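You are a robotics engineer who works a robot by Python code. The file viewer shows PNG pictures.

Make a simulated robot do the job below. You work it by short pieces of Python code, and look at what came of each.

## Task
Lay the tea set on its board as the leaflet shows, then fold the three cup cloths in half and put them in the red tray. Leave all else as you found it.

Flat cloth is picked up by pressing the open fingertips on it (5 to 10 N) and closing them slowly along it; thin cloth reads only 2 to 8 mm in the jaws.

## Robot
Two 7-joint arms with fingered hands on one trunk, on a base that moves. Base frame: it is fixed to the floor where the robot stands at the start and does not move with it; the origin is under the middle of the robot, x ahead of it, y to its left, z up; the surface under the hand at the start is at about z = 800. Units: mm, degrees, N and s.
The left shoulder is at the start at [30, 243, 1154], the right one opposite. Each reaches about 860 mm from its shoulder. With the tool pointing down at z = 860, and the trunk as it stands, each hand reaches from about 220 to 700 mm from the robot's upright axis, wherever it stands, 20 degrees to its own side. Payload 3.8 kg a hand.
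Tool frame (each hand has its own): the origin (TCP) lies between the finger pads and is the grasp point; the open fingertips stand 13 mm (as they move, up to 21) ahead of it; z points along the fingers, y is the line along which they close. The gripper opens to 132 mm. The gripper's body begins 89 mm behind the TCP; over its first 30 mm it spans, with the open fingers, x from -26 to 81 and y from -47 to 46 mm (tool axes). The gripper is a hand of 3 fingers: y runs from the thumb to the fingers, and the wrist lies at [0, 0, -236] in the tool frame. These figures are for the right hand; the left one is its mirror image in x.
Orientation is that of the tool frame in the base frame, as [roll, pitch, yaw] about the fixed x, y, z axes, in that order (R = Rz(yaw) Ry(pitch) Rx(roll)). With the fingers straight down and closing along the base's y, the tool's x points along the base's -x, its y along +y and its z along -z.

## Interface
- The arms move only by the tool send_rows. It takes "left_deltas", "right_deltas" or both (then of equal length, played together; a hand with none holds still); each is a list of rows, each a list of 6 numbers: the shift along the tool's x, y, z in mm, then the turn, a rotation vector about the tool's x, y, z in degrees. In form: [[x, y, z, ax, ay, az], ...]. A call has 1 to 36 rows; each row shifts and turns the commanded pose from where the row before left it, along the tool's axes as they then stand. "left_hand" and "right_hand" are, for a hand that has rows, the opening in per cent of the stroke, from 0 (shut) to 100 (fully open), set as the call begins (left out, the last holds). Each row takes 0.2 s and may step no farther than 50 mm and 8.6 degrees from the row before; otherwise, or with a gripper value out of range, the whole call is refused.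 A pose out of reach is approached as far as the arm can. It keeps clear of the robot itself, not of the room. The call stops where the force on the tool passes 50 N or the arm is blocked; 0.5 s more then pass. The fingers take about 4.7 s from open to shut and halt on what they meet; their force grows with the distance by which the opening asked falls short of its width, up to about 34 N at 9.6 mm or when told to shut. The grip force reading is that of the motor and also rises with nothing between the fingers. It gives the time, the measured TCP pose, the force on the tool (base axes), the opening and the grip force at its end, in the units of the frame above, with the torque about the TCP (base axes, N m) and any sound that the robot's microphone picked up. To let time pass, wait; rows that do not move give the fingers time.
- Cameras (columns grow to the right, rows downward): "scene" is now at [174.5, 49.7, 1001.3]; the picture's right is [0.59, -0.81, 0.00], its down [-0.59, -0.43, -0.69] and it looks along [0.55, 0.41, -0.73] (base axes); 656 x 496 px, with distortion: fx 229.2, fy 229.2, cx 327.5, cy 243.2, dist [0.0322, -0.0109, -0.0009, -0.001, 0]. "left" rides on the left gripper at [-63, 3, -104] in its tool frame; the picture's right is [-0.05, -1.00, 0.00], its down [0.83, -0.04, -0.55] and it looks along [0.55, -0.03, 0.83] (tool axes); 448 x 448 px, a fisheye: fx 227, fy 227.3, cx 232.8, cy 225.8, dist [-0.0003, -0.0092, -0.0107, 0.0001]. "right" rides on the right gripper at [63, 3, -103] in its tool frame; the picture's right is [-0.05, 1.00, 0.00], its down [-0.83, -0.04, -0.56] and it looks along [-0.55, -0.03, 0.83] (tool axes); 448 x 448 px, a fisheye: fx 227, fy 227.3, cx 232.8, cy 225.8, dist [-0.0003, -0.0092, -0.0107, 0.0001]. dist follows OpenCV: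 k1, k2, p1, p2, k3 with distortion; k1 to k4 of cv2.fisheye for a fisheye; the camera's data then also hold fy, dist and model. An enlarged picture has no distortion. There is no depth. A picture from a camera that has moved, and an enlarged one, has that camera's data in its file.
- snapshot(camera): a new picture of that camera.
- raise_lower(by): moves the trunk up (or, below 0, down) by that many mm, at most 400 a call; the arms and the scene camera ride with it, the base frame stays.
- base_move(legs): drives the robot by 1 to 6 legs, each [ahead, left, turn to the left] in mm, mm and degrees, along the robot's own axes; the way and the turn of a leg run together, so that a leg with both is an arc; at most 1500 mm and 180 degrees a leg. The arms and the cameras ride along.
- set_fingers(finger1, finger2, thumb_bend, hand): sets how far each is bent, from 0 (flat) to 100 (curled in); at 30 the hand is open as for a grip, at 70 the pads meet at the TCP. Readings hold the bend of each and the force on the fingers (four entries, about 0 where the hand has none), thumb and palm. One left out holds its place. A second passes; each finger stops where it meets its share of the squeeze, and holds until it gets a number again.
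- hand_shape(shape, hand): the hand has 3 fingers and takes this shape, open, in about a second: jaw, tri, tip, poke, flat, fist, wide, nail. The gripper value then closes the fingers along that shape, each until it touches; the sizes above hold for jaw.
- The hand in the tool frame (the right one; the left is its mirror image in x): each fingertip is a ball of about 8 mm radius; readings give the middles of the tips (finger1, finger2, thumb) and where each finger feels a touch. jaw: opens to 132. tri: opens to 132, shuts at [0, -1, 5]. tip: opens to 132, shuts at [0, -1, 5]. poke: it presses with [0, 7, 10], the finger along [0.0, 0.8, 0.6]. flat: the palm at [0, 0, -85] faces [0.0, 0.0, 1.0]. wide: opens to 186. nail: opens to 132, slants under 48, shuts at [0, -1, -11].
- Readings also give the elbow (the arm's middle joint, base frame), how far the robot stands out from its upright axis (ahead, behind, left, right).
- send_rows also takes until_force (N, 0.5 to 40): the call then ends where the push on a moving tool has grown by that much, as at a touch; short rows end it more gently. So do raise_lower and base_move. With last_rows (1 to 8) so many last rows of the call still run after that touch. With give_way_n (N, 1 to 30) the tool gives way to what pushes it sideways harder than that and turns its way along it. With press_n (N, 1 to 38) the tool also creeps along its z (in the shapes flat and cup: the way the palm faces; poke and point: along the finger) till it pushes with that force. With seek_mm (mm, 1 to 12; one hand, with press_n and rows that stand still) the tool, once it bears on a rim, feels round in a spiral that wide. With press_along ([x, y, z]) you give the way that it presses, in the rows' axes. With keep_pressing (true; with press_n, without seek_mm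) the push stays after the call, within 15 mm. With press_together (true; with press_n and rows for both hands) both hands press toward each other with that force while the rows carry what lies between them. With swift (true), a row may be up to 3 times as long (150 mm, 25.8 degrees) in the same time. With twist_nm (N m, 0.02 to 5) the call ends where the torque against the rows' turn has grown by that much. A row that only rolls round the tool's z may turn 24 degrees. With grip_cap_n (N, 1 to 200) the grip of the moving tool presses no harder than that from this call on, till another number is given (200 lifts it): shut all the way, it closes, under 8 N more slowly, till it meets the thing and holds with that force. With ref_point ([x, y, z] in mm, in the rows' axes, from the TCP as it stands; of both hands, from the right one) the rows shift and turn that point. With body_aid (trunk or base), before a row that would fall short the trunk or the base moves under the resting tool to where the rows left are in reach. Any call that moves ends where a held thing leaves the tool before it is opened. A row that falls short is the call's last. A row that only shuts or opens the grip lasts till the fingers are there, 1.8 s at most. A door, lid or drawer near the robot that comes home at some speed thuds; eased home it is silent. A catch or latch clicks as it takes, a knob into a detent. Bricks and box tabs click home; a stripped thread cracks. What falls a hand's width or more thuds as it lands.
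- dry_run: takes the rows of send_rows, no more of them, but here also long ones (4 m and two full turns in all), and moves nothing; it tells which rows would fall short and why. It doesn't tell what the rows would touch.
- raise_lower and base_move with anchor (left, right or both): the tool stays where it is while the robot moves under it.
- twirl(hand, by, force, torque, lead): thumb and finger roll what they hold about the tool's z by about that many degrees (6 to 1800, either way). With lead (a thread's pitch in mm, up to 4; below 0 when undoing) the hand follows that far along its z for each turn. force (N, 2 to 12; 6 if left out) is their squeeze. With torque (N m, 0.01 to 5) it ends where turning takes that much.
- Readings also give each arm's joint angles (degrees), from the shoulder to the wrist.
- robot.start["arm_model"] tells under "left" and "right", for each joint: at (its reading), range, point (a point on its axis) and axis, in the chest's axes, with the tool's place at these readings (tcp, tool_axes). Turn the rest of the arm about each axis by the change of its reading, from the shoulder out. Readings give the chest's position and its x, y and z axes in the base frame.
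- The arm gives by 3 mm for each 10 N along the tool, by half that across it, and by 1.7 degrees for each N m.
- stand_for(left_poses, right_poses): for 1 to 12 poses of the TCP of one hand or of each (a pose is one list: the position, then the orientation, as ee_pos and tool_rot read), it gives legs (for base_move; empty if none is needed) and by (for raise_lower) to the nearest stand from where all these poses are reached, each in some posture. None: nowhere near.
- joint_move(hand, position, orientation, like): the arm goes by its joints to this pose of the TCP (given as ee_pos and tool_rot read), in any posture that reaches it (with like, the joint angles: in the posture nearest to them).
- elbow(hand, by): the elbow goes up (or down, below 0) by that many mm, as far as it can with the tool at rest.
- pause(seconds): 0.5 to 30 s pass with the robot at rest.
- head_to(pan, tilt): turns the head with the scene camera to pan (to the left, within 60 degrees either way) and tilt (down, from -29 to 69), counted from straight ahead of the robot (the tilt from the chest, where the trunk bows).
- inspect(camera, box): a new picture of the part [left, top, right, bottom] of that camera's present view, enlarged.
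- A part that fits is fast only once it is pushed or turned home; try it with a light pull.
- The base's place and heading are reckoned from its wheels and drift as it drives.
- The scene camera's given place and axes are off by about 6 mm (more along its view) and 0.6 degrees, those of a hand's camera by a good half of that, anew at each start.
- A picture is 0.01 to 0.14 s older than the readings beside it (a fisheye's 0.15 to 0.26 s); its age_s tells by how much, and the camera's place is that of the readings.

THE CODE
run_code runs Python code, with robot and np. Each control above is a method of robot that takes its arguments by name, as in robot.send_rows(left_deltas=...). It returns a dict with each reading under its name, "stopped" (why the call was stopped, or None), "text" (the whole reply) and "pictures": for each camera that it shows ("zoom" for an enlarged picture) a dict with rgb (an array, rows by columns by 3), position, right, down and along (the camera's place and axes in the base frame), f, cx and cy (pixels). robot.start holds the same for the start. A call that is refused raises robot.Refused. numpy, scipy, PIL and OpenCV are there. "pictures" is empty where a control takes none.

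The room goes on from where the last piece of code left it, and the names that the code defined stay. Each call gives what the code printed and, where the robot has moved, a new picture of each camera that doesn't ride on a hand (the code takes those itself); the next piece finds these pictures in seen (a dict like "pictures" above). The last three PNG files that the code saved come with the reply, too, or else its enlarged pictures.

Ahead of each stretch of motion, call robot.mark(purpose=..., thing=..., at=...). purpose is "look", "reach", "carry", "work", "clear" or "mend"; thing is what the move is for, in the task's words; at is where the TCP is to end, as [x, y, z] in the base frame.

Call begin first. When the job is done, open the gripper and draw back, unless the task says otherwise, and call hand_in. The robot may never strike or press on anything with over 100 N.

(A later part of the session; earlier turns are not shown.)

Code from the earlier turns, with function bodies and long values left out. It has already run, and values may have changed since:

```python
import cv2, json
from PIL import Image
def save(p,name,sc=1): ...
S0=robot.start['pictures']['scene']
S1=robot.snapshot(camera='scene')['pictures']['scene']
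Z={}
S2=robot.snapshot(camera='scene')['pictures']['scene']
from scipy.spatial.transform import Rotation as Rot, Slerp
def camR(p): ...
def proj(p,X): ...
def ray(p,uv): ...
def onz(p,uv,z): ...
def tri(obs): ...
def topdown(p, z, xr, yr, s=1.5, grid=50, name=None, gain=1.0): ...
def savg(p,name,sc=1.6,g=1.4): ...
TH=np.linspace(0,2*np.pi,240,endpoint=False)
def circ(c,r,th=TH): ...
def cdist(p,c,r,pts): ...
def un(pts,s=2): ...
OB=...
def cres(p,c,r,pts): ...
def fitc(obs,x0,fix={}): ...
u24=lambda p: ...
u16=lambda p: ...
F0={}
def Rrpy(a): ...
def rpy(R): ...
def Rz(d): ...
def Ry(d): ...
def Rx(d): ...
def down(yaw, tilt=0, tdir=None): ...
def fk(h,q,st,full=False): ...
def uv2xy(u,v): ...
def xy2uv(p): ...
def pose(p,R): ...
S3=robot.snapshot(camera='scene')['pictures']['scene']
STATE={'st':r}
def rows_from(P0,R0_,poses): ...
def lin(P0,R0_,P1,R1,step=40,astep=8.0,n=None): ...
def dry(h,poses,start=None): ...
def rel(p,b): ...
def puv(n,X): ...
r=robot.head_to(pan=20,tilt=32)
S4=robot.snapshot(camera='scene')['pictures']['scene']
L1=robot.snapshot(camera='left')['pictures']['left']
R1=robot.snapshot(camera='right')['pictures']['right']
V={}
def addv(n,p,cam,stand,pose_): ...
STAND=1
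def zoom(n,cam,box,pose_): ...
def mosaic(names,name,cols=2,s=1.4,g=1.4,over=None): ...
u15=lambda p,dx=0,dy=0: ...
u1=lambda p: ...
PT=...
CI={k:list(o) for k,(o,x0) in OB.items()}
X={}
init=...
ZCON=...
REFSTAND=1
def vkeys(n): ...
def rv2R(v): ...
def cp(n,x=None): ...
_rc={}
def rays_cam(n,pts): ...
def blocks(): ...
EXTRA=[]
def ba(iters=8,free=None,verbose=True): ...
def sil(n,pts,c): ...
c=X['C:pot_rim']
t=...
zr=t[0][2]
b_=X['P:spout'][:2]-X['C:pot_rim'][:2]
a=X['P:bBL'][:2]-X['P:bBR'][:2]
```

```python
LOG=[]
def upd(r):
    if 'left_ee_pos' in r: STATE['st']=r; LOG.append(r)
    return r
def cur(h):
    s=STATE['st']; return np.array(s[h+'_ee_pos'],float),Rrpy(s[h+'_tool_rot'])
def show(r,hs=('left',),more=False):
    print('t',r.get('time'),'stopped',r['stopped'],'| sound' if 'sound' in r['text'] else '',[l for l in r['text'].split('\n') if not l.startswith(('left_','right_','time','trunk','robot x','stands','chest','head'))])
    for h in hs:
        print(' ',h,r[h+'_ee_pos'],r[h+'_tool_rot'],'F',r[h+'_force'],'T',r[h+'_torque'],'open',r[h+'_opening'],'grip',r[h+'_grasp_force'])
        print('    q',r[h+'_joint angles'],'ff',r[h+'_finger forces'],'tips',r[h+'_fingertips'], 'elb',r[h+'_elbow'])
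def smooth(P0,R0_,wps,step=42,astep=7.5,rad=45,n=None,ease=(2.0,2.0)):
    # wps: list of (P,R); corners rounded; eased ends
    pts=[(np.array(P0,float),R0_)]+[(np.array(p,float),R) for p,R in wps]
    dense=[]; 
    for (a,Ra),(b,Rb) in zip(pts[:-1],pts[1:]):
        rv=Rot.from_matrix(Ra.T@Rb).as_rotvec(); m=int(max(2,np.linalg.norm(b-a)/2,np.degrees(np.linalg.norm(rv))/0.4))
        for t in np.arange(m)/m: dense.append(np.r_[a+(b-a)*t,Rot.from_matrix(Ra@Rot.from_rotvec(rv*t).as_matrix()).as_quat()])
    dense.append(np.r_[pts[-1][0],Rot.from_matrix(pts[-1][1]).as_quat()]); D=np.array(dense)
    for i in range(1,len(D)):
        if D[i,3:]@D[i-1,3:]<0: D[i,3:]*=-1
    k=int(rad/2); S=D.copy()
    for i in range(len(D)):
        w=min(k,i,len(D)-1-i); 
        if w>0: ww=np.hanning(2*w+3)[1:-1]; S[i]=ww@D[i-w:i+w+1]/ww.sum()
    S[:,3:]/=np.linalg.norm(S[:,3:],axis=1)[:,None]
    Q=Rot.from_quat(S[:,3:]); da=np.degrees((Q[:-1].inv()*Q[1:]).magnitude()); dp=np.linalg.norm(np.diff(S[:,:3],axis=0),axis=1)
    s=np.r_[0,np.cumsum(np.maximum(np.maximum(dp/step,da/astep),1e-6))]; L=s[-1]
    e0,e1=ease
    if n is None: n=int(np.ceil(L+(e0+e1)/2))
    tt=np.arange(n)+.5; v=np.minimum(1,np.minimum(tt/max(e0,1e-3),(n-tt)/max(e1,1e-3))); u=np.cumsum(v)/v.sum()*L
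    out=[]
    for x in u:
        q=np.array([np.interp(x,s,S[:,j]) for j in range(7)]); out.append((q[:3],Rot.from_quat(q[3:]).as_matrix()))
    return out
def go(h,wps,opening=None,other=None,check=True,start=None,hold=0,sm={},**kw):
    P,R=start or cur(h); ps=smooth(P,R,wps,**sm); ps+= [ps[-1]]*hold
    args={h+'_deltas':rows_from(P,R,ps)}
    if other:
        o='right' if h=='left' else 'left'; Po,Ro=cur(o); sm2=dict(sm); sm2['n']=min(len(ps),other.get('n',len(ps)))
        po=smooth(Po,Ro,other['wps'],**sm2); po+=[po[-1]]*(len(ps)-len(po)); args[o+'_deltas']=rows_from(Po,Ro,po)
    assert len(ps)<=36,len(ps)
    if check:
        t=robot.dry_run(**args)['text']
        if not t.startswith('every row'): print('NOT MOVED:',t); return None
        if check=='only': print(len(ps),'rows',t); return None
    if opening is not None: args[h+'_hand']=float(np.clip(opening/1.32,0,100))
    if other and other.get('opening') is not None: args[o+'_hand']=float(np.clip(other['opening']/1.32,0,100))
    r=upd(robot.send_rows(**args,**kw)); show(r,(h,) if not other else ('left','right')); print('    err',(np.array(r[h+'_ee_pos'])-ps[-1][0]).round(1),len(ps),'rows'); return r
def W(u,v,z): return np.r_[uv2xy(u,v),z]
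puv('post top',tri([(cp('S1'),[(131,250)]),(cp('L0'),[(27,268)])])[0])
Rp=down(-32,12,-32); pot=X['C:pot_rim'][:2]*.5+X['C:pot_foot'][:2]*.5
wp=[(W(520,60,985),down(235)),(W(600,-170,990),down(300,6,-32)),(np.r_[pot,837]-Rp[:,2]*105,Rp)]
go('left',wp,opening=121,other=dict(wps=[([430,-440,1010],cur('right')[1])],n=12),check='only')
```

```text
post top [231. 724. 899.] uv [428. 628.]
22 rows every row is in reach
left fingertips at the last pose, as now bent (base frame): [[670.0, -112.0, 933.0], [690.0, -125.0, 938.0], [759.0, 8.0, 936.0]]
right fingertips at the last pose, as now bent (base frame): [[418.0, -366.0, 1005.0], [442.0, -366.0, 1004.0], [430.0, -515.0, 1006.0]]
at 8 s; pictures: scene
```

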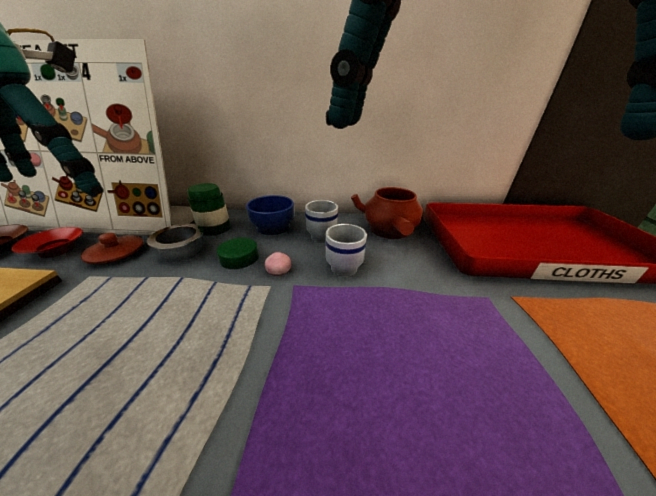

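```python
robot.mark(purpose='reach',thing='teapot',at=[float(pot[0]),float(pot[1]),837])
r=go('left',wp,opening=121,other=dict(wps=[([430,-440,1010],cur('right')[1])],n=12))
def snap(n,cam,pose_):
    p=robot.snapshot(camera=cam)['pictures'][cam]; addv(n,p,cam,STAND,pose_); return p
savg(snap('L2','left','l2'),'a.png',2)
```

```text
t 12.6 stopped None  ["left joints allow a turn about the tool's z of: [280.0, -90.0]", "right joints allow a turn about the tool's z of: [200.0, -130.0]"]
  left [718.5, -56.0, 940.5] [180.0, -12.2, -31.9] F [-0.1, 0.1, 0.3] T [-0.02, 0.0, 0.0] open 120.2 grip 0.1
    q [88.4, 34.9, -53.2, 72.0, -108.6, 90.0, 109.2] ff [0.0, 0.0, 0.0, 0.1, 0.0, 0.0] tips [[-12.0, 68.5, 5.5], [12.1, 68.4, 5.0], [-1.2, -70.1, 4.0]] elb [471.0, 182.0, 1119.0]
  right [429.9, -440.2, 1010.3] [-179.8, -0.4, -180.0] F [-0.3, 0.2, -0.1] T [-0.04, -0.04, -0.01] open 131.8 grip 0.1
    q [96.2, 103.6, -71.0, 135.1, 108.0, -85.4, -36.2] ff [0.0, 0.0, 0.0, 0.0, 0.0, 0.1] tips [[12.5, 74.1, 5.2], [-11.8, 74.4, 5.3], [-0.4, -75.7, 4.4]] elb [233.0, -662.0, 1264.1]
    err [-0.3 -0.6  0.8] 22 rows
at 13 s; pictures: scene, a.png
```

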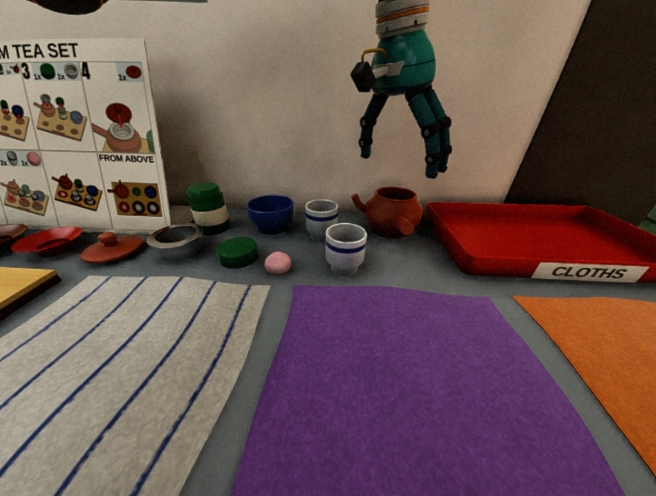

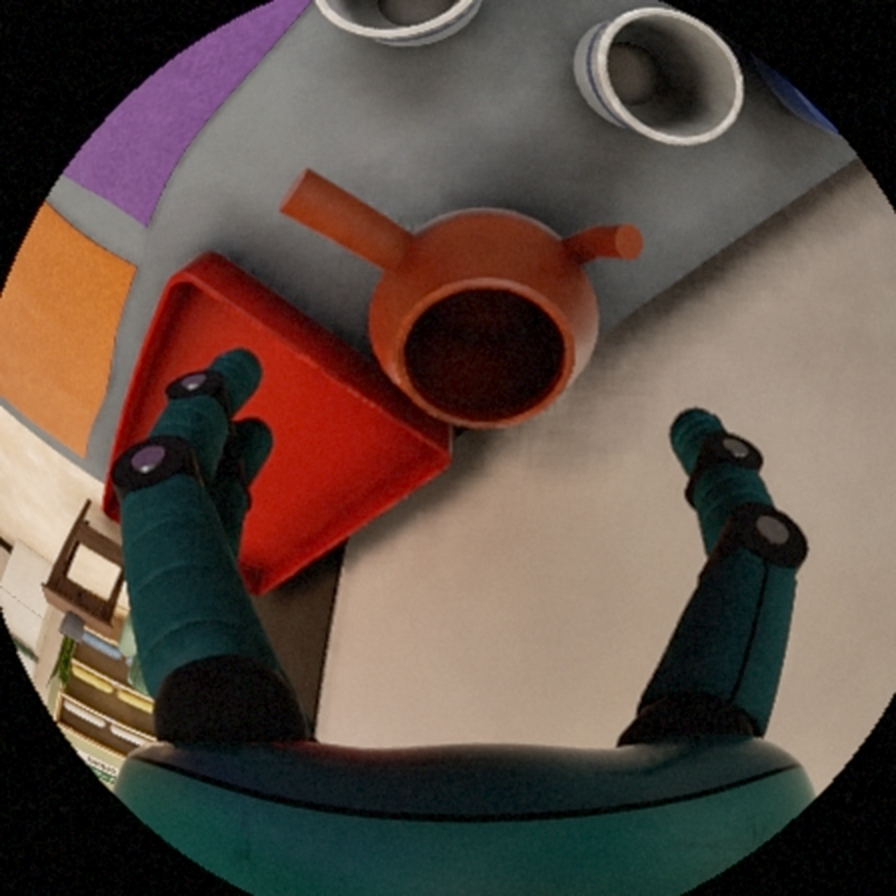

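```python
from scipy.ndimage import map_coordinates, gaussian_filter
def zbox(cam_p,c,r,m=1.35,minw=60):
    uv=proj(cam_p,circ(c,r*m)); uv=uv[uv[:,0]>-5000]; lo=uv.min(0); hi=uv.max(0); ce=(lo+hi)/2; w=max((hi-lo).max(),minw)/2
    H,Wd=cam_p['rgb'].shape[:2]; w=min(w,H/2-1); ce=np.clip(ce,[w,w],[Wd-w,H-w])
    return [ce[0]-w,ce[1]-w,ce[0]+w,ce[1]+w]
def edges(p,c,r,win=1.5,n=48,arc=None,pick='max',thr=5,R=None,pol=None):
    # win in mm; pick: strongest, or the outermost / innermost strong edge
    th=np.linspace(0,2*np.pi,n,endpoint=False) if arc is None else np.radians(np.linspace(arc[0],arc[1],n))
    def cc(rr,t): 
        Q=np.stack([rr*np.cos(t),rr*np.sin(t),0*t],-1); return np.array(c[:3])+(Q if R is None else Q@R.T)
    uv=proj(p,cc(r,th)); t=proj(p,cc(r,th+.01))-proj(p,cc(r,th-.01)); t/=np.maximum(np.linalg.norm(t,axis=1)[:,None],1e-9)
    nn=np.stack([t[:,1],-t[:,0]],1); o=proj(p,cc(r+1,th))-uv; nn*=np.sign((nn*o).sum(1))[:,None]
    ppm=p['f']/np.linalg.norm(np.array(c[:3])-p['position']); w=max(2.,win*ppm)
    im=gaussian_filter(255*(p['rgb']/255.)**(1/1.5),(.8,.8,0)); H,Wd=im.shape[:2]; s=np.arange(-w-1,w+1.01,.25); out=[]
    for q,tt,d in zip(uv,t,nn):
        if not(w+2<q[0]<Wd-w-3 and w+2<q[1]<H-w-3): continue
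        G=q+s[:,None,None]*d+np.array([-1.5,0,1.5])[None,:,None]*tt
        pr=np.stack([map_coordinates(im[...,k],[G[...,1],G[...,0]],order=1).mean(1) for k in range(3)],1)
        g=np.linalg.norm(np.gradient(pr,.25,axis=0),axis=1)
        if pol is not None: g=np.maximum(np.gradient(pr,.25,axis=0)@np.array(pol,float)/np.linalg.norm(pol),0)
        pk=[i for i in range(3,len(s)-3) if g[i]>=g[i-1] and g[i]>g[i+1] and g[i]>thr]
        if not pk: continue
        if pick=='max': i=max(pk,key=lambda i:g[i])
        else:
            gm=max(g[i] for i in pk); pk=[i for i in pk if g[i]>.45*gm]; i=pk[-1] if pick=='out' else pk[0]
        den=g[i-1]-2*g[i]+g[i+1]; e=.5*(g[i-1]-g[i+1])/den if den else 0
        out.append(q+(s[i]+.25*e)*d)
    return np.array(out).reshape(-1,2)
def inl(p,pts,x0,fix,tol=0.5):
    for t in (3*tol,1.5*tol,tol):
        x,_=fitc([(p,pts)],x0,fix); e=cres(p,x[:3],x[3],pts); pts=pts[np.abs(e)<t]
    return pts,x
def meas(n,k,wins=(5,1.5),add=True,tol=.4,**kw):
    p=cp(n); c=X['C:'+k].copy()
    for w in wins:
        pts=edges(p,c,c[3],win=w,**kw); 
        if len(pts)<6: print(k,n,'too few edges'); return None
        pts,c=inl(p,pts,c,{'z':c[2],'r':c[3]},tol=max(tol,w/6))
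    free,rms=fitc([(p,pts)],c,{'z':c[2]})
    print(k,n,len(pts),'pts; shift',(c-X['C:'+k])[:2].round(1),'free r',free[3],'vs',round(X['C:'+k][3],1),'rms',rms)
    if add: CI[k]=[o for o in CI.get(k,[]) if o[0]!=n]+[(n,pts)]
    return pts
def overlay(n,im,s,keys=None):
    p=cp(n)
    for k in (keys or CI):
        obs=[q for m,q in CI.get(k,[]) if m==n]
        if not obs and keys is None: continue
        c=X['C:'+k]; uv=proj(p,circ(c,c[3],TH[::3]))
        for q in uv:
            if q[0]>-1000: cv2.circle(im,tuple(((q+.5)*s-.5).round().astype(int)),1,(0,255,255),-1)
        for o in obs:
            for q in o: cv2.circle(im,tuple(((q+.5)*s-.5).round().astype(int)),3,(255,255,0),1)
zoom('l2_pot','left',[165,85,325,245],'l2'); zoom('l2_cup','left',[275,0,385,90],'l2')
X['C:pot_in']=np.r_[X['C:pot_rim'][:3],33.3]; CI['pot_in']=[('r1_pot',u15([(859,1097),(1073,1085),(975,1023),(960,1161)],672,672))]
EXTRA.append((['C:pot_in','C:pot_rim'],lambda x:(x['C:pot_in'][:3]-x['C:pot_rim'][:3])/.2,('E','pot')))
meas('l2_pot','pot_in',wins=(4,1.2),pol=(1,.4,.1)); meas('l2_cup','cupA_rim',wins=(3,1),pol=(-1,-1,-1))
PT['pBR'].append(('L2',un([(147,227)]))); PT['oBL'].append(('L2',un([(137,266)]))); PT['spout'].append(('L2',un([(628,242)])))
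ba(); print(X['A:l2'],X['M:left'],X['C:pot_in'],X['C:pot_rim'],X['zT'])
mosaic(['l2_pot','l2_cup'],'a.png',over=overlay)
```

```text
pot_in l2_pot 15 pts; shift [6.8 5.9] free r 33.3 vs 33.3 rms 0.17
cupA_rim l2_cup 5 pts; shift [1.3 0.2] free r 29.1 vs 29.1 rms 0.15
cost 162 last step 0.14 worst [(5.0, ('C', 'cupA_rim', 'l2_cup')), (3.0, ('P', 'spout', 'L2')), (2.9, ('C', 'caddy_top', 's1_mid')), (1.6, ('C', 'dish', 's1_sauc')), (1.4, ('C', 'bowl_foot', 's1_mid')), (1.3, ('C', 'strainer', 's1_mid'))]
[-0.7 -0.5  1.5 -0.3  0.3 -0.2] [-0.5  0.4  0.6  0.1  0.1 -0.2] [741.4 -65.5 871.3  33.9] [741.4 -65.5 871.3  38. ] [797.4]
at 13 s; pictures: a.png
```

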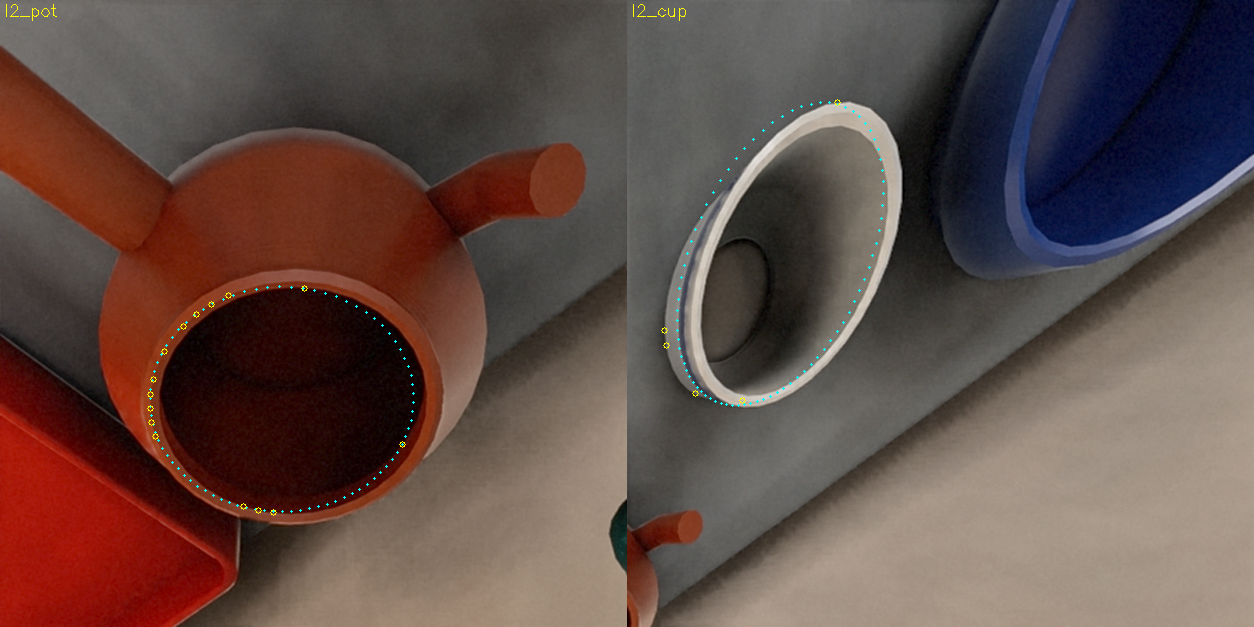

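```python
def coarse(p,c,r,rng=14,st=1.0,pol=None,arc=None,R=None):
    im=gaussian_filter(255*(p['rgb']/255.)**(1/1.5),(1.5,1.5,0))
    gx=np.gradient(im,axis=1); gy=np.gradient(im,axis=0)
    th=np.linspace(0,2*np.pi,60,endpoint=False) if arc is None else np.radians(np.linspace(arc[0],arc[1],60))
    R=np.eye(3) if R is None else R
    ring=np.stack([np.cos(th),np.sin(th),0*th],-1)@R.T; tan=np.stack([-np.sin(th),np.cos(th),0*th],-1)@R.T
    g=np.arange(-rng,rng+.01,st); Sx,Sy=np.meshgrid(g,g); S=np.stack([Sx.ravel(),Sy.ravel(),0*Sx.ravel()],1)@R.T
    P=np.array(c[:3])+S[:,None]+r*ring[None]; uv=proj(p,P); t=proj(p,P+tan)-uv; o=proj(p,P+ring)-uv
    nn=np.stack([t[...,1],-t[...,0]],-1); nn/=np.maximum(np.linalg.norm(nn,axis=-1,keepdims=True),1e-9); nn*=np.sign((nn*o).sum(-1))[...,None]
    G=np.stack([map_coordinates(gx[...,k],[uv[...,1],uv[...,0]],order=1)*nn[...,0]+map_coordinates(gy[...,k],[uv[...,1],uv[...,0]],order=1)*nn[...,1] for k in range(3)],-1)
    v=np.linalg.norm(G,axis=-1) if pol is None else np.maximum(G@np.array(pol,float)/np.linalg.norm(pol),0)
    sc=np.sqrt(v).mean(1); return np.array(c[:3])+S[sc.argmax()]
def meas(n,k,wins=(2,1),add=True,tol=.5,rng=12,pol=None,arc=None,**kw):
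    p=cp(n); c=X['C:'+k].copy(); c[:3]=coarse(p,c,c[3],rng,pol=pol,arc=arc)
    for w in wins:
        pts=edges(p,c,c[3],win=w,pol=pol,arc=arc,**kw)
        if len(pts)<6: print(k,n,'too few edges'); return None
        pts,c=inl(p,pts,c,{'z':c[2]} if len(pts)>30 and arc is None else {'z':c[2],'r':c[3]},tol=max(tol,w/3))
    free,rms=fitc([(p,pts)],c,{'z':c[2]})
    print(k,n,len(pts),'pts; shift',(c-X['C:'+k])[:2].round(1),'free r',free[3],'vs',round(X['C:'+k][3],1),'rms',rms)
    if add: CI[k]=[o for o in CI.get(k,[]) if o[0]!=n]+[(n,pts)]
    return pts
meas('l2_pot','pot_in',pol=(1,.4,.1)); meas('l2_cup','cupA_rim',pol=(-1,-1,-1))
ba(); print(X['A:l2'],X['M:left'],X['C:pot_in'],X['C:pot_rim'],X['zT'])
mosaic(['l2_pot','l2_cup'],'a.png',over=overlay)
```

```text
pot_in l2_pot 47 pts; shift [1.8 2.2] free r 34.3 vs 33.9 rms 0.07
cupA_rim l2_cup 48 pts; shift [2.6 4.3] free r 29.4 vs 29.2 rms 0.17
cost 136 last step 0.02 worst [(2.9, ('C', 'caddy_top', 's1_mid')), (1.6, ('C', 'dish', 's1_sauc')), (1.5, ('C', 'bowl_foot', 's1_mid')), (1.3, ('C', 'strainer', 's1_mid')), (1.2, ('P', 'pBL', 'L1')), (1.2, ('C', 'sauc2', 's1_sauc'))]
[-0.8 -1.5 -0.  -0.3  0.2 -0. ] [-2.2 -0.3  1.1  0.1  0.2 -0.2] [741.6 -64.7 871.2  33.9] [741.5 -64.7 871.2  38. ] [796.8]
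at 13 s; pictures: a.png
```

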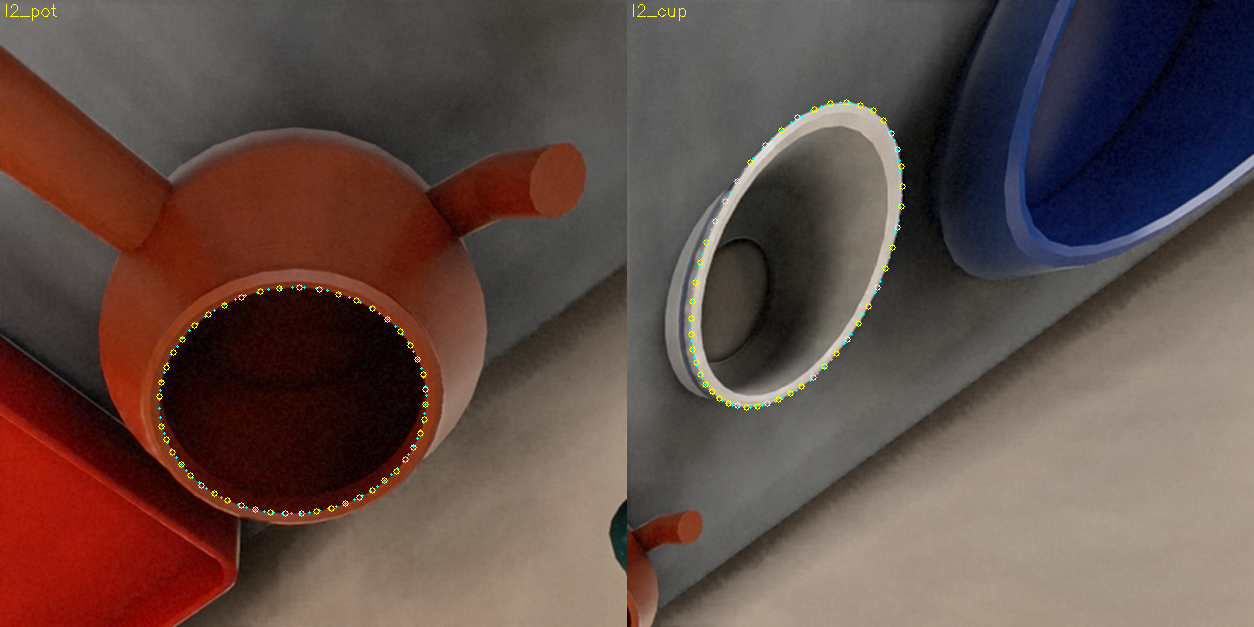

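```python
def told(n,P):
    v=V[n]; m=X['M:'+v['cam']]; a=X['A:'+v['pose']]; b=X['B:%d'%v['stand']]
    P=rv2R([0,0,b[2]]).T@(np.array(P[:3],float)-[b[0],b[1],0]); pos=v['p']['position']+v['R0']@m[:3]
    return pos+rv2R(a[3:]).T@(P-pos-a[:3])
pt=told('l2_pot',np.r_[X['C:pot_in'][:2],X['zT'][0]+39]); print(pt)
# TCP so that the middle between the tips (tool [0,-0.8,4.8]) is on the pot's axis
Pg=pt-Rp@np.array([0,-0.8,4.8]); print(Pg)
r=go('left',[(Pg,Rp)],sm=dict(step=25,ease=(1.5,3)))
savg(snap('L3','left','l3'),'a.png',2)
savg(zoom('s5_pot','scene',[330,130,470,260],'s4'),'b.png',1.6)
```

```text
[743.  -62.1 835.9]
[741.8 -62.2 840.6]
t 14.4 stopped None  ["left joints allow a turn about the tool's z of: [270.0, -70.0]"]
  left [741.8, -61.5, 839.8] [180.0, -12.1, -32.0] F [0.0, -0.3, 0.3] T [0.05, 0.01, 0.02] open 120.2 grip 0.0
    q [83.4, 27.9, -57.2, 58.9, -113.0, 78.9, 102.4] ff [0.0, 0.0, 0.1, 0.0, 0.0, 0.0] tips [[-12.0, 68.5, 5.5], [12.1, 68.4, 5.0], [-1.2, -70.1, 4.0]] elb [467.1, 153.0, 1077.0]
    err [ 0.   0.7 -0.8] 7 rows
at 14 s; pictures: scene, a.png, b.png
```

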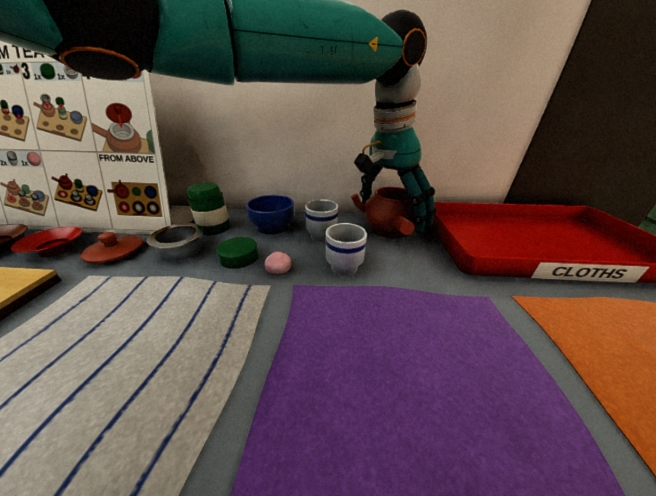

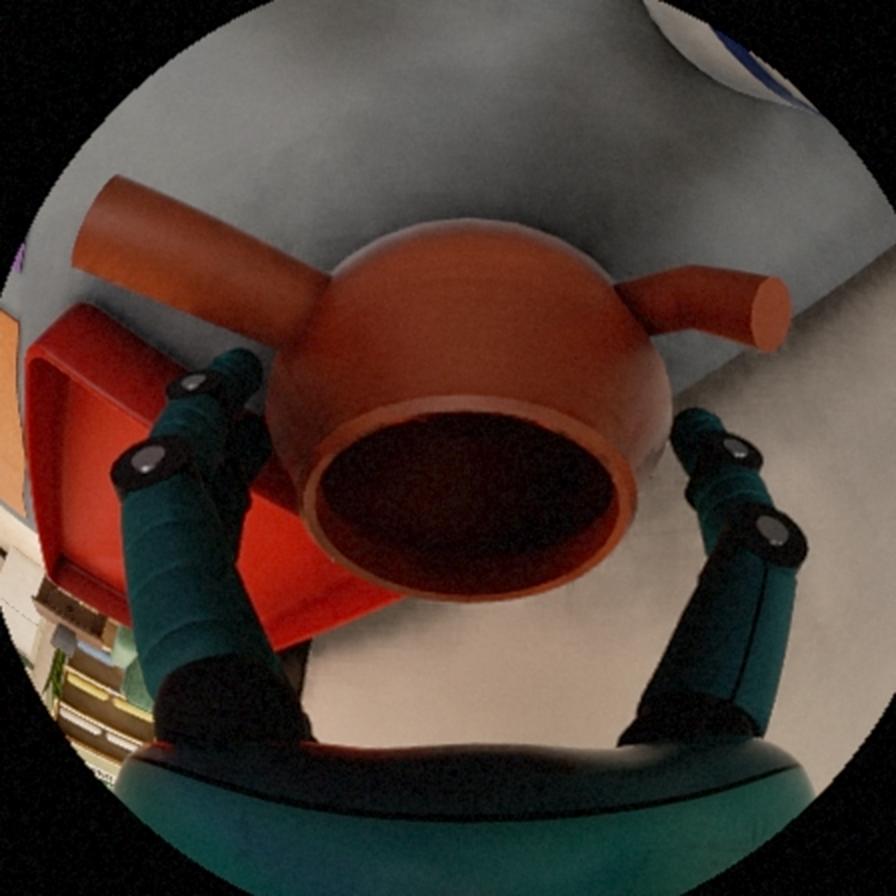

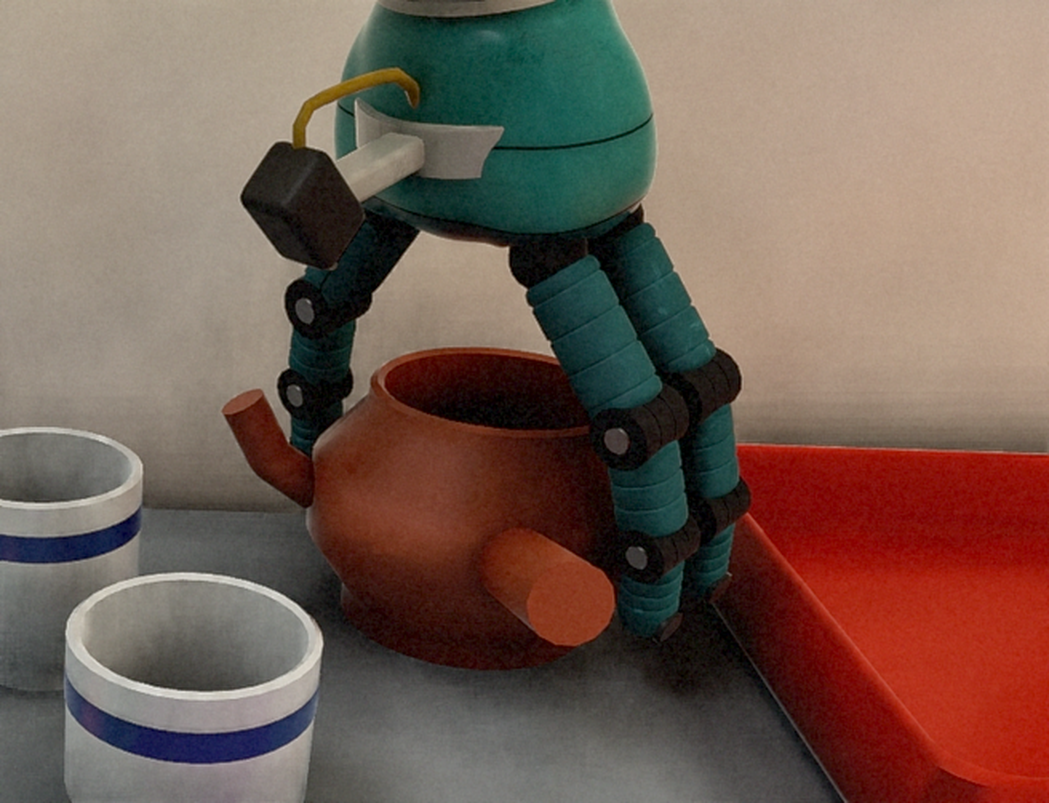

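```python
zoom('l3_pot','left',[135,150,335,350],'l3'); meas('l3_pot','pot_in',pol=(1,.4,.1),rng=6,arc=(60,240))
def grip(h,opening,cap=None,n=1,**kw):
    a={h+'_deltas':[[0]*6]*n,h+'_hand':float(np.clip(opening/1.32,0,100))}
    if cap: a['grip_cap_n']=cap
    r=upd(robot.send_rows(**a,**kw)); show(r,(h,)); return r
r=grip('left',0,cap=24)
savg(snap('L4','left','l4'),'a.png',2)
print(r['text'])
```

```text
pot_in l3_pot 40 pts; shift [-0.1  2.7] free r 33.4 vs 33.9 rms 0.07
t 16.1 stopped None  ["left joints allow a turn about the tool's z of: [270.0, -70.0]"]
  left [741.9, -61.7, 840.4] [-179.9, -12.1, -32.0] F [-0.2, -0.8, 0.6] T [0.06, -0.01, 0.02] open 96.5 grip 24.1
    q [83.5, 27.9, -57.2, 59.0, -113.1, 79.0, 102.7] ff [11.7, 11.3, 0.0, 0.1, 22.2, 0.0] tips [[-12.4, 56.0, 6.1], [11.5, 54.3, 5.2], [-0.4, -58.0, 5.1]] elb [466.9, 153.0, 1078.0]
time: 16.1
left_ee_pos: [741.9, -61.7, 840.4]
left_tool_rot: [-179.9, -12.1, -32.0]
left_force: [-0.2, -0.8, 0.6]
left_mean force: [0.02, -0.5, 0.27]
left_torque: [0.06, -0.01, 0.02]
left_opening: 96.5
left_grasp_force: 24.1
left_shape: jaw
left_bend: [41.0, 42.0, 41.0]
left_finger forces: [11.7, 11.3, 0.0, 0.1, 22.2, 0.0]
left_fingertips: [[-12.4, 56.0, 6.1], [11.5, 54.3, 5.2], [-0.4, -58.0, 5.1]]
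left_touch: [[-12.0, 51.5, 5.0], [10.6, 49.5, 4.9], [0.0, -52.0, 3.0]]
left_joint angles: [83.5, 27.9, -57.2, 59.0, -113.1, 79.0, 102.7]
left_elbow: [466.9, 153.0, 1078.0]
right_ee_pos: [429.8, -440.3, 1010.2]
right_tool_rot: [-179.8, -0.4, -180.0]
right_force: [0.0, 0.1, -0.1]
right_mean force: [-0.21, 0.14, -0.12]
right_torque: [-0.02, 0.0, -0.01]
right_opening: 131.8
right_grasp_force: 0.1
right_shape: jaw
right_bend: [30.0, 30.0, 30.0]
right_finger forces: [0.0, 0.1, 0.0, 0.0, 0.1, 0.0]
right_fingertips: [[12.5, 74.1, 5.2], [-11.8, 74.4, 5.3], [-0.4, -75.7, 4.4]]
right_joint angles: [96.2, 103.6, -71.0, 135.1, 108.0, -85.4, -36.2]
right_elbow: [233.1, -662.1, 1263.0]
left joints allow a turn about the tool's z of: [270.0, -70.0]
trunk travel left (down, up): [-455.0, 27.0]
robot x, y, heading: [111.0, -125.9, 0.4]
stands out: [680.0, 280.0, 350.0, 610.0]
chest position: [115.6, -125.2, 1158.7]
chest axes: [[0.9691, 0.0013, -0.2468], [-0.0013, 1.0, 0.0001], [0.2468, 0.0003, 0.9691]]
head pan, tilt: [20.0, 32.1]
at 16 s; pictures: scene, a.png
```

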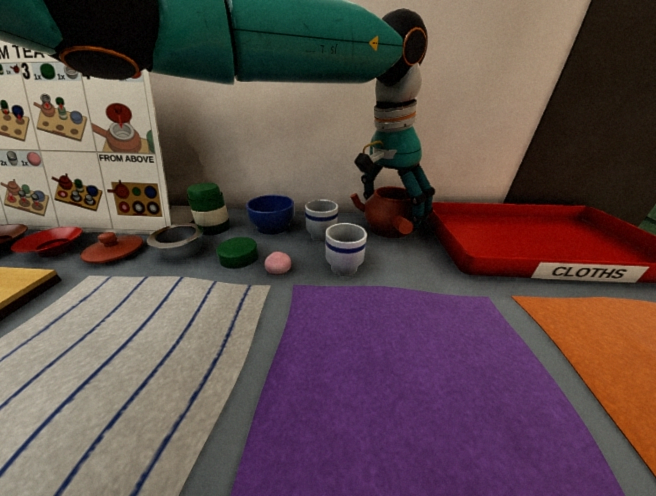

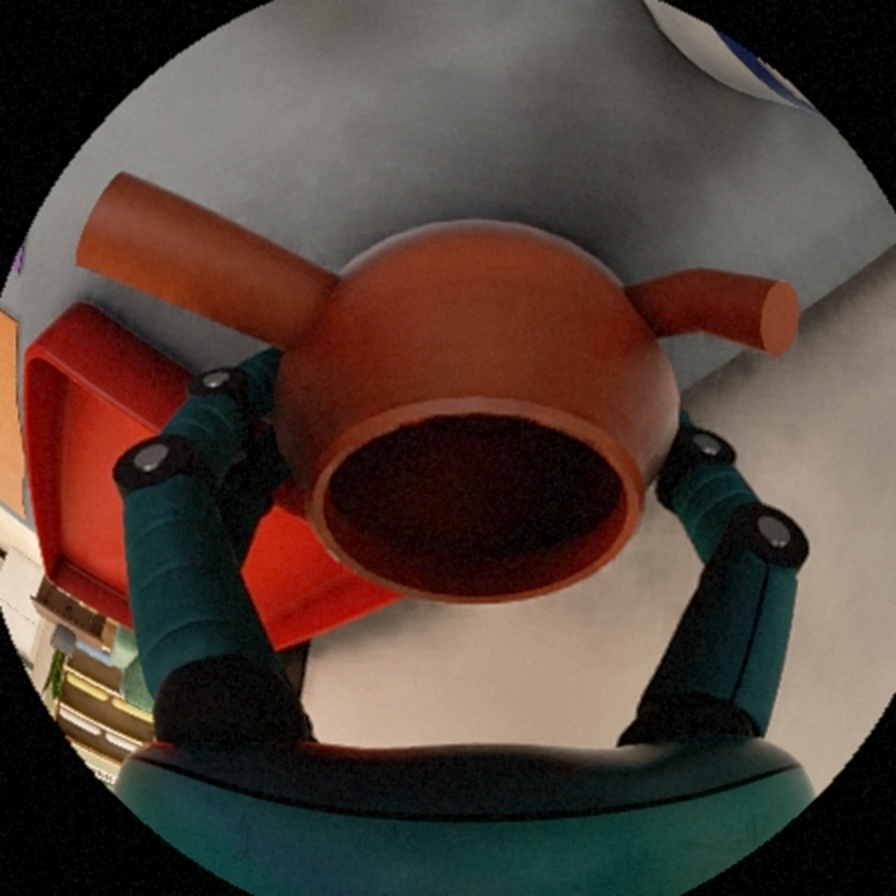

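```python
def addv(n,p,cam,stand,pose_):
    V[n]=dict(p=p,cam=cam,stand=stand,pose=pose_,tool=cur(cam) if cam!='scene' else None); cp(n)
def told(n,P,x=None):
    x=x or X; v=V[n]; m=x['M:'+v['cam']]; a=x['A:'+v['pose']]; b=x['B:%d'%v['stand']]
    P=rv2R([0,0,b[2]]).T@(np.array(P[:3],float)-[b[0],b[1],0]); pos=v['p']['position']+v['R0']@m[:3]
    return pos+rv2R(a[3:]).T@(P-pos-a[:3])
def intool(n,P,x=None):
    T,R=V[n]['tool']; return R.T@(told(n,P,x)-T)
def tipcentre(r,h='left'):
    T=np.array(r[h+'_fingertips'])[:,:2]; A=2*(T[1:]-T[0]); b=(T[1:]**2).sum(1)-(T[0]**2).sum(); c=np.linalg.solve(A,b)
    return np.r_[c,np.array(r[h+'_fingertips'])[:,2]@[.25,.25,.5]],np.linalg.norm(T[0]-c)
def axis_at(n,k,zt,x=None):
    x=x or X; a=intool(n,x['C:'+k][:3],x); b=intool(n,x['C:'+k][:3]-[0,0,30],x); return a+(b-a)*(zt-a[2])/(b[2]-a[2])
def gripcon(n,k,src,r,sig=(1.5,.7)):
    c,rr=tipcentre(r); print('tips centre',c,'r',round(rr,1),' camera says',axis_at(n,k,c[2]))
    EXTRA.append((['C:'+k]+vkeys(n),lambda x:(axis_at(n,k,c[2],x)-c)[:2]/np.array(sig),('E','grip',k)))
    EXTRA.append((['C:'+k,'C:'+src],lambda x:(x['C:'+k][2:]-x['C:'+src][2:])/.15,('E','same',k)))
zoom('l4_pot','left',[135,150,335,350],'l3')
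X['C:pot_in_g']=X['C:pot_in'].copy(); meas('l4_pot','pot_in_g',pol=(1,.4,.1),rng=6,arc=(60,240))
gripcon('l4_pot','pot_in_g','pot_in',r)
ba(); print('M',X['M:left'],'A',X['A:l2'],X['A:l3'],'zT',X['zT'],X['C:pot_in']); print(axis_at('l4_pot','pot_in_g',5.4))
g=X['C:pot_in_g']; HELD=dict(foot=intool('l4_pot',[g[0],g[1],X['zT'][0]]),rim=intool('l4_pot',g[:3]),R=cur('left')[1]); print(HELD)
for k in ['hBL','hBM','hBR']: print(k,X['C:'+k])
Rq=Rz(-90)@Rp; hole=X['C:hBL']; Pq=np.r_[hole[:2],hole[2]-5.3]-Rq@HELD['foot']; print(Pq)
P0=cur('left')[0]
wp=[(P0+[-8,3,95],Rp),(W(500,-100,950),Rz(-25)@Rp),(W(455,250,950),Rz(-70)@Rp),(Pq+[0,0,85],Rq)]
go('left',wp,check='only',sm=dict(step=36,astep=6,rad=60,ease=(4,3)))
```

```text
pot_in_g l4_pot 45 pts; shift [1.4 3.7] free r 34.0 vs 33.9 rms 0.08
tips centre [-4.4 -0.8  5.4] r 57.3  camera says [0.1 2.7 5.4]
cost 144 last step 0.02 worst [(2.9, ('C', 'caddy_top', 's1_mid')), (1.6, ('C', 'dish', 's1_sauc')), (1.4, ('C', 'bowl_foot', 's1_mid')), (1.3, ('C', 'sauc2', 's1_sauc')), (1.2, ('P', 'pBL', 'L1')), (1.2, ('C', 'strainer', 's1_mid'))]
M [-2.5 -0.8  0.1  0.1  0.2 -0.2] A [-0.4 -1.1 -0.2 -0.3  0.2 -0. ] [ 0.5 -1.9  0.1 -0.1 -0.  -0. ] zT [797.5] [740.4 -63.7 871.9  33.7]
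[-2.2 -0.7  5.4]
{'foot': array([-10. ,  -0.7,  41.9]), 'rim': array([  5.7,  -0.8, -30.9]), 'R': array([[ 0.8, -0.5,  0.2],
       [-0.5, -0.8, -0.1],
       [ 0.2, -0. , -1. ]])}
hBL [278.9 590.4 816.4  41.4]
hBM [313.8 485.  816.4  31. ]
hBR [343.7 383.6 816.4  35. ]
[277.7 589.8 854.2]
30 rows every row is in reach
left fingertips at the last pose, as now bent (base frame): [[237.0, 629.0, 933.0], [226.0, 609.0, 939.0], [328.0, 559.0, 936.0]]
at 16 s; pictures: scene, 093_zoom.png
```

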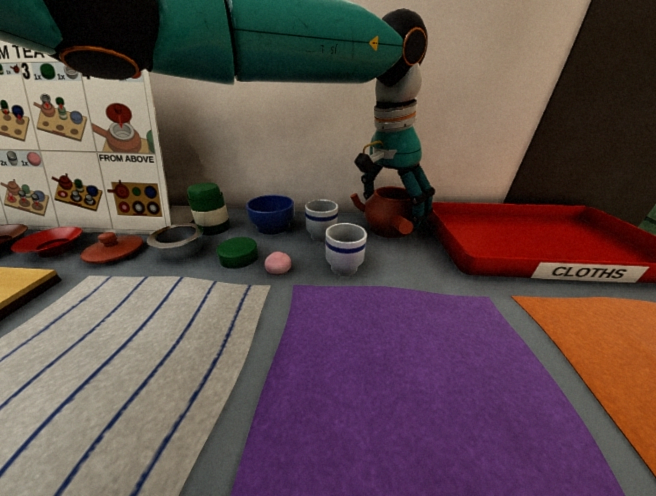

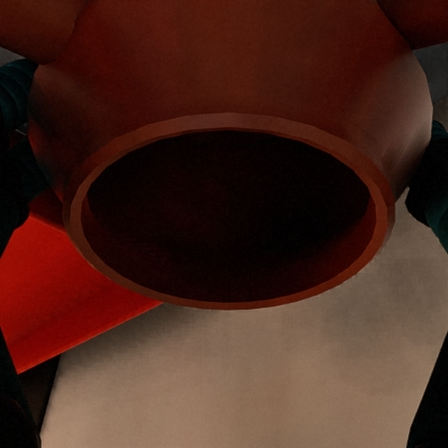

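```python
robot.mark(purpose='carry',thing='teapot',at=[float(x) for x in Pq])
r=go('left',wp,sm=dict(step=36,astep=6,rad=60,ease=(4,3)))
upd(robot.head_to(pan=58,tilt=32))
savg(snap('L5','left','l5'),'a.png',2); snap('S5','scene','s5')
zoom('l5_pot','left',[135,150,335,350],'l5')
savg(zoom('s5_board','scene',[130,150,400,355],'s5'),'b.png',1.8)
```

```text
t 22.5 stopped None  ["left joints allow a turn about the tool's z of: [90.0, -260.0]"]
  left [278.8, 590.5, 940.5] [179.7, -12.3, -122.0] F [0.3, -0.3, -2.6] T [0.02, 0.06, -0.01] open 95.4 grip 23.9
    q [43.7, 121.9, -82.8, 70.8, -37.5, 73.7, -83.5] ff [11.7, 11.4, 0.0, 0.1, 23.1, 0.0] tips [[-12.4, 56.0, 6.1], [11.5, 54.3, 5.2], [-0.4, -58.0, 5.1]] elb [149.0, 408.8, 1294.0]
    err [1.1 0.7 1.3] 30 rows
at 24 s; pictures: scene, a.png, b.png
```

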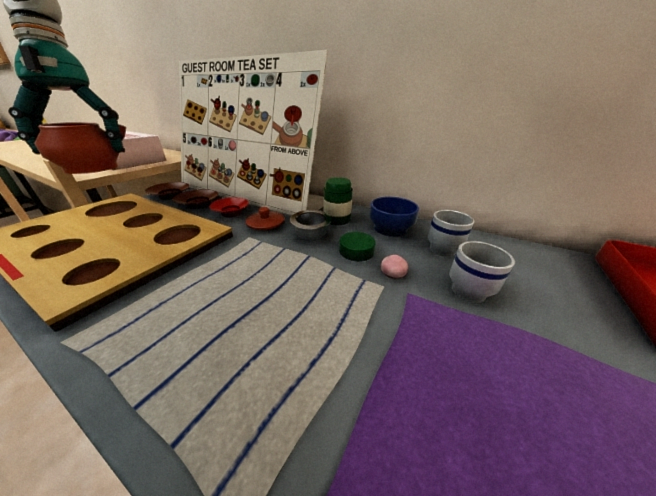

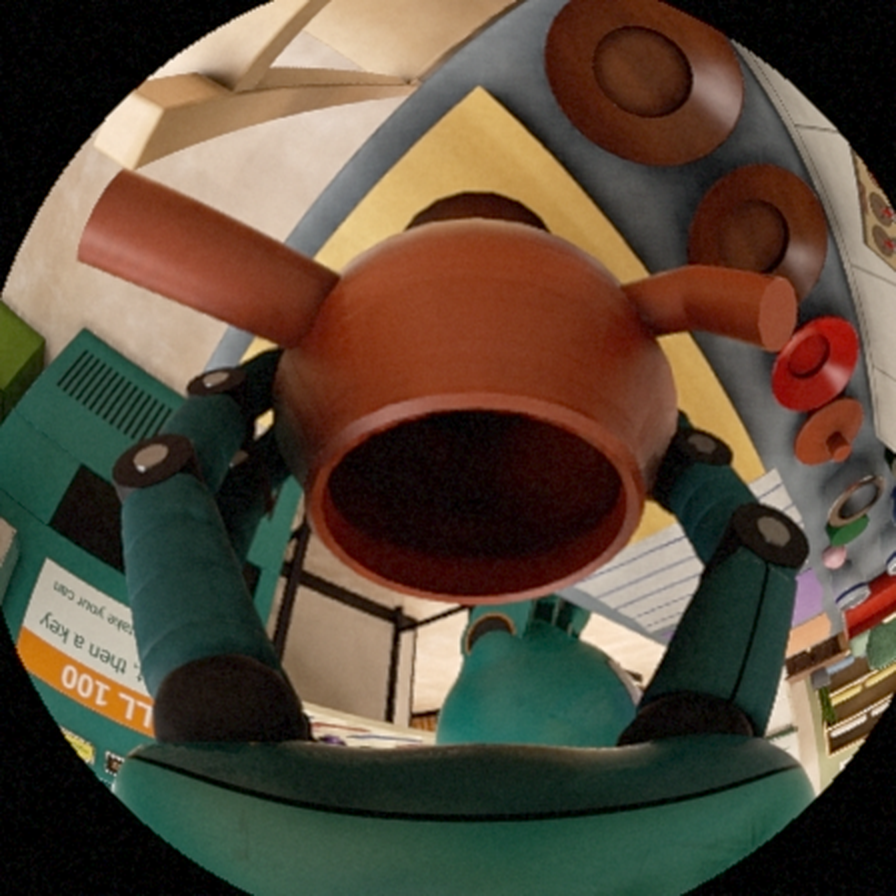

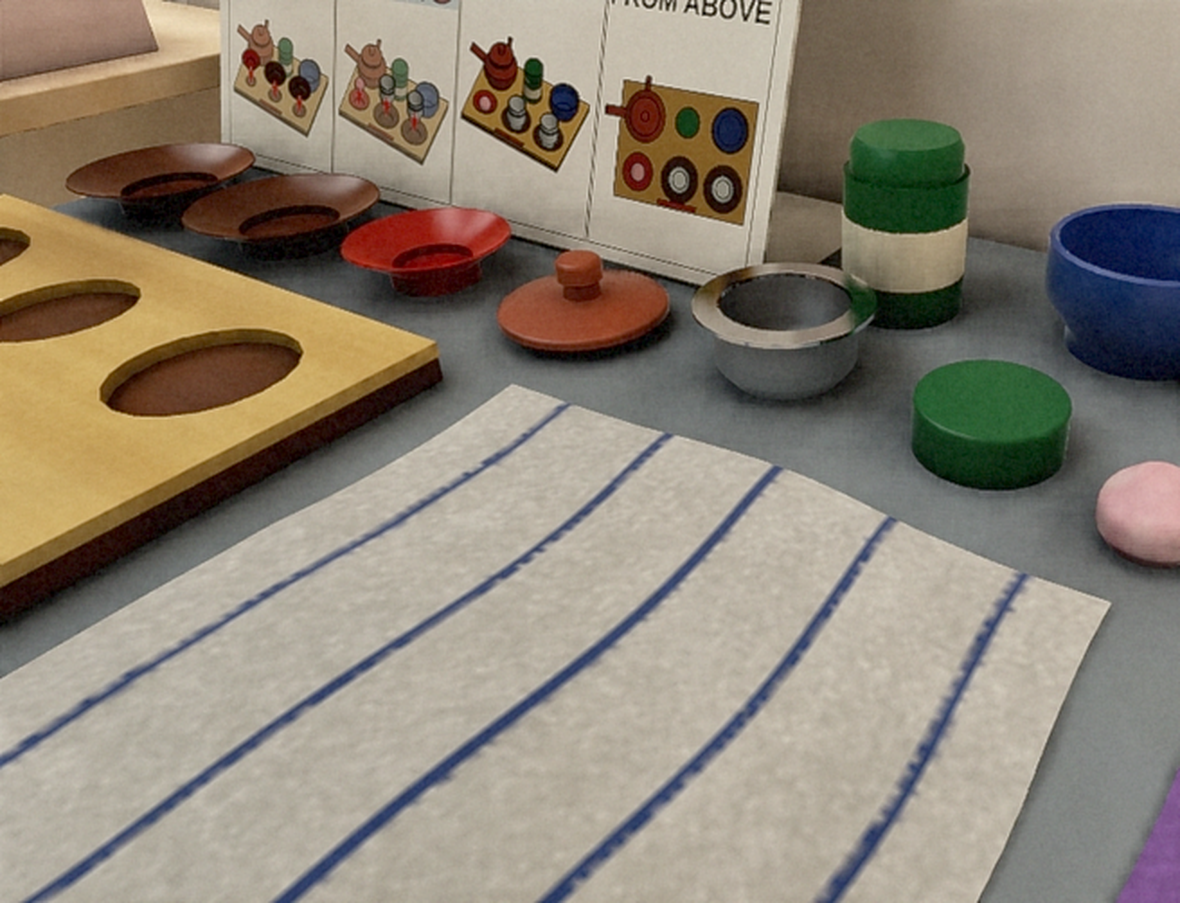

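```python
zoom('l5_hole','left',[185,30,295,140],'l5'); zoom('l5_sauc','left',[262,0,392,130],'l5'); zoom('l5_s1','left',[335,75,445,215],'l5')
zoom('s5_holes','scene',[0,180,220,310],'s5'); zoom('s5_pot','scene',[15,105,165,230],'s5')
DARK=(1,1,.5)
meas('l5_hole','hBL',pol=DARK,arc=(10,105),rng=8)
X['C:sauc2_in']=np.r_[X['C:sauc2'][:2],X['zT'][0]+11,24.6]; X['C:sauc1_in']=np.r_[X['C:sauc1'][:2],X['zT'][0]+11,24.6]
meas('l5_sauc','sauc2'); meas('l5_s1','sauc1')
for k in ['hBL','hBM','hBR','hFR','hFM','hFL']:
    meas('s5_holes',k,pol=DARK,rng=8); meas('s1_board',k,pol=DARK,rng=4)
    if k!='hBL': meas('l0_board',k,pol=DARK,rng=4)
for k in ['hBR','hFR','hFM']: meas('l1_board',k,pol=DARK,rng=4)
mosaic(['l5_hole','l5_sauc','l5_s1','l5_pot'],'a.png',over=overlay,s=1.5)
mosaic(['s5_holes','s5_pot','s1_board','l0_board'],'b.png',over=overlay,s=1.1)
```

```text
hBL l5_hole 48 pts; shift [-1.3 -5.2] free r 41.4 vs 41.4 rms 0.21
sauc2 l5_sauc 36 pts; shift [-1.  -6.4] free r 48.3 vs 48.1 rms 0.27
sauc1 l5_s1 21 pts; shift [-1.8 -6.1] free r 48.5 vs 48.0 rms 0.28
hBL s5_holes 48 pts; shift [-0.6 -3.4] free r 41.2 vs 41.4 rms 0.18
hBL s1_board 48 pts; shift [0.2 0.2] free r 41.2 vs 41.4 rms 0.16
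hBM s5_holes 48 pts; shift [-1.  -2.7] free r 30.8 vs 31.0 rms 0.14
hBM s1_board 48 pts; shift [-0.3  0.2] free r 30.8 vs 31.0 rms 0.14
hBM l0_board 48 pts; shift [-0.2  0.1] free r 30.9 vs 31.0 rms 0.1
hBR s5_holes 48 pts; shift [-0.7 -2. ] free r 34.8 vs 35.0 rms 0.13
hBR s1_board 48 pts; shift [-0.1  0.2] free r 34.8 vs 35.0 rms 0.15
hBR l0_board 47 pts; shift [-0.1  0.3] free r 34.8 vs 35.0 rms 0.16
hFR s5_holes 48 pts; shift [-0.6 -1.8] free r 28.9 vs 28.9 rms 0.13
hFR s1_board 48 pts; shift [-0.2  0.4] free r 29.0 vs 28.9 rms 0.14
hFR l0_board 48 pts; shift [-0.1  0.3] free r 28.6 vs 28.9 rms 0.14
hFM s5_holes 48 pts; shift [-0.5 -2.9] free r 28.9 vs 29.0 rms 0.16
hFM s1_board 48 pts; shift [-0.1  0.3] free r 29.0 vs 29.0 rms 0.11
hFM l0_board 48 pts; shift [-0.   0.3] free r 28.7 vs 29.0 rms 0.1
hFL s5_holes 46 pts; shift [-0.4 -3.7] free r 23.3 vs 23.5 rms 0.16
hFL s1_board 48 pts; shift [-0.   0.2] free r 23.3 vs 23.5 rms 0.14
hFL l0_board 48 pts; shift [-0.3  0.1] free r 23.2 vs 23.5 rms 0.12
hBR l1_board 48 pts; shift [0.2 0.2] free r 35.0 vs 35.0 rms 0.14
hFR l1_board 48 pts; shift [0.1 0.2] free r 28.9 vs 28.9 rms 0.11
hFM l1_board 48 pts; shift [0.3 0.2] free r 28.8 vs 29.0 rms 0.12
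at 24 s; pictures: a.png, b.png
```

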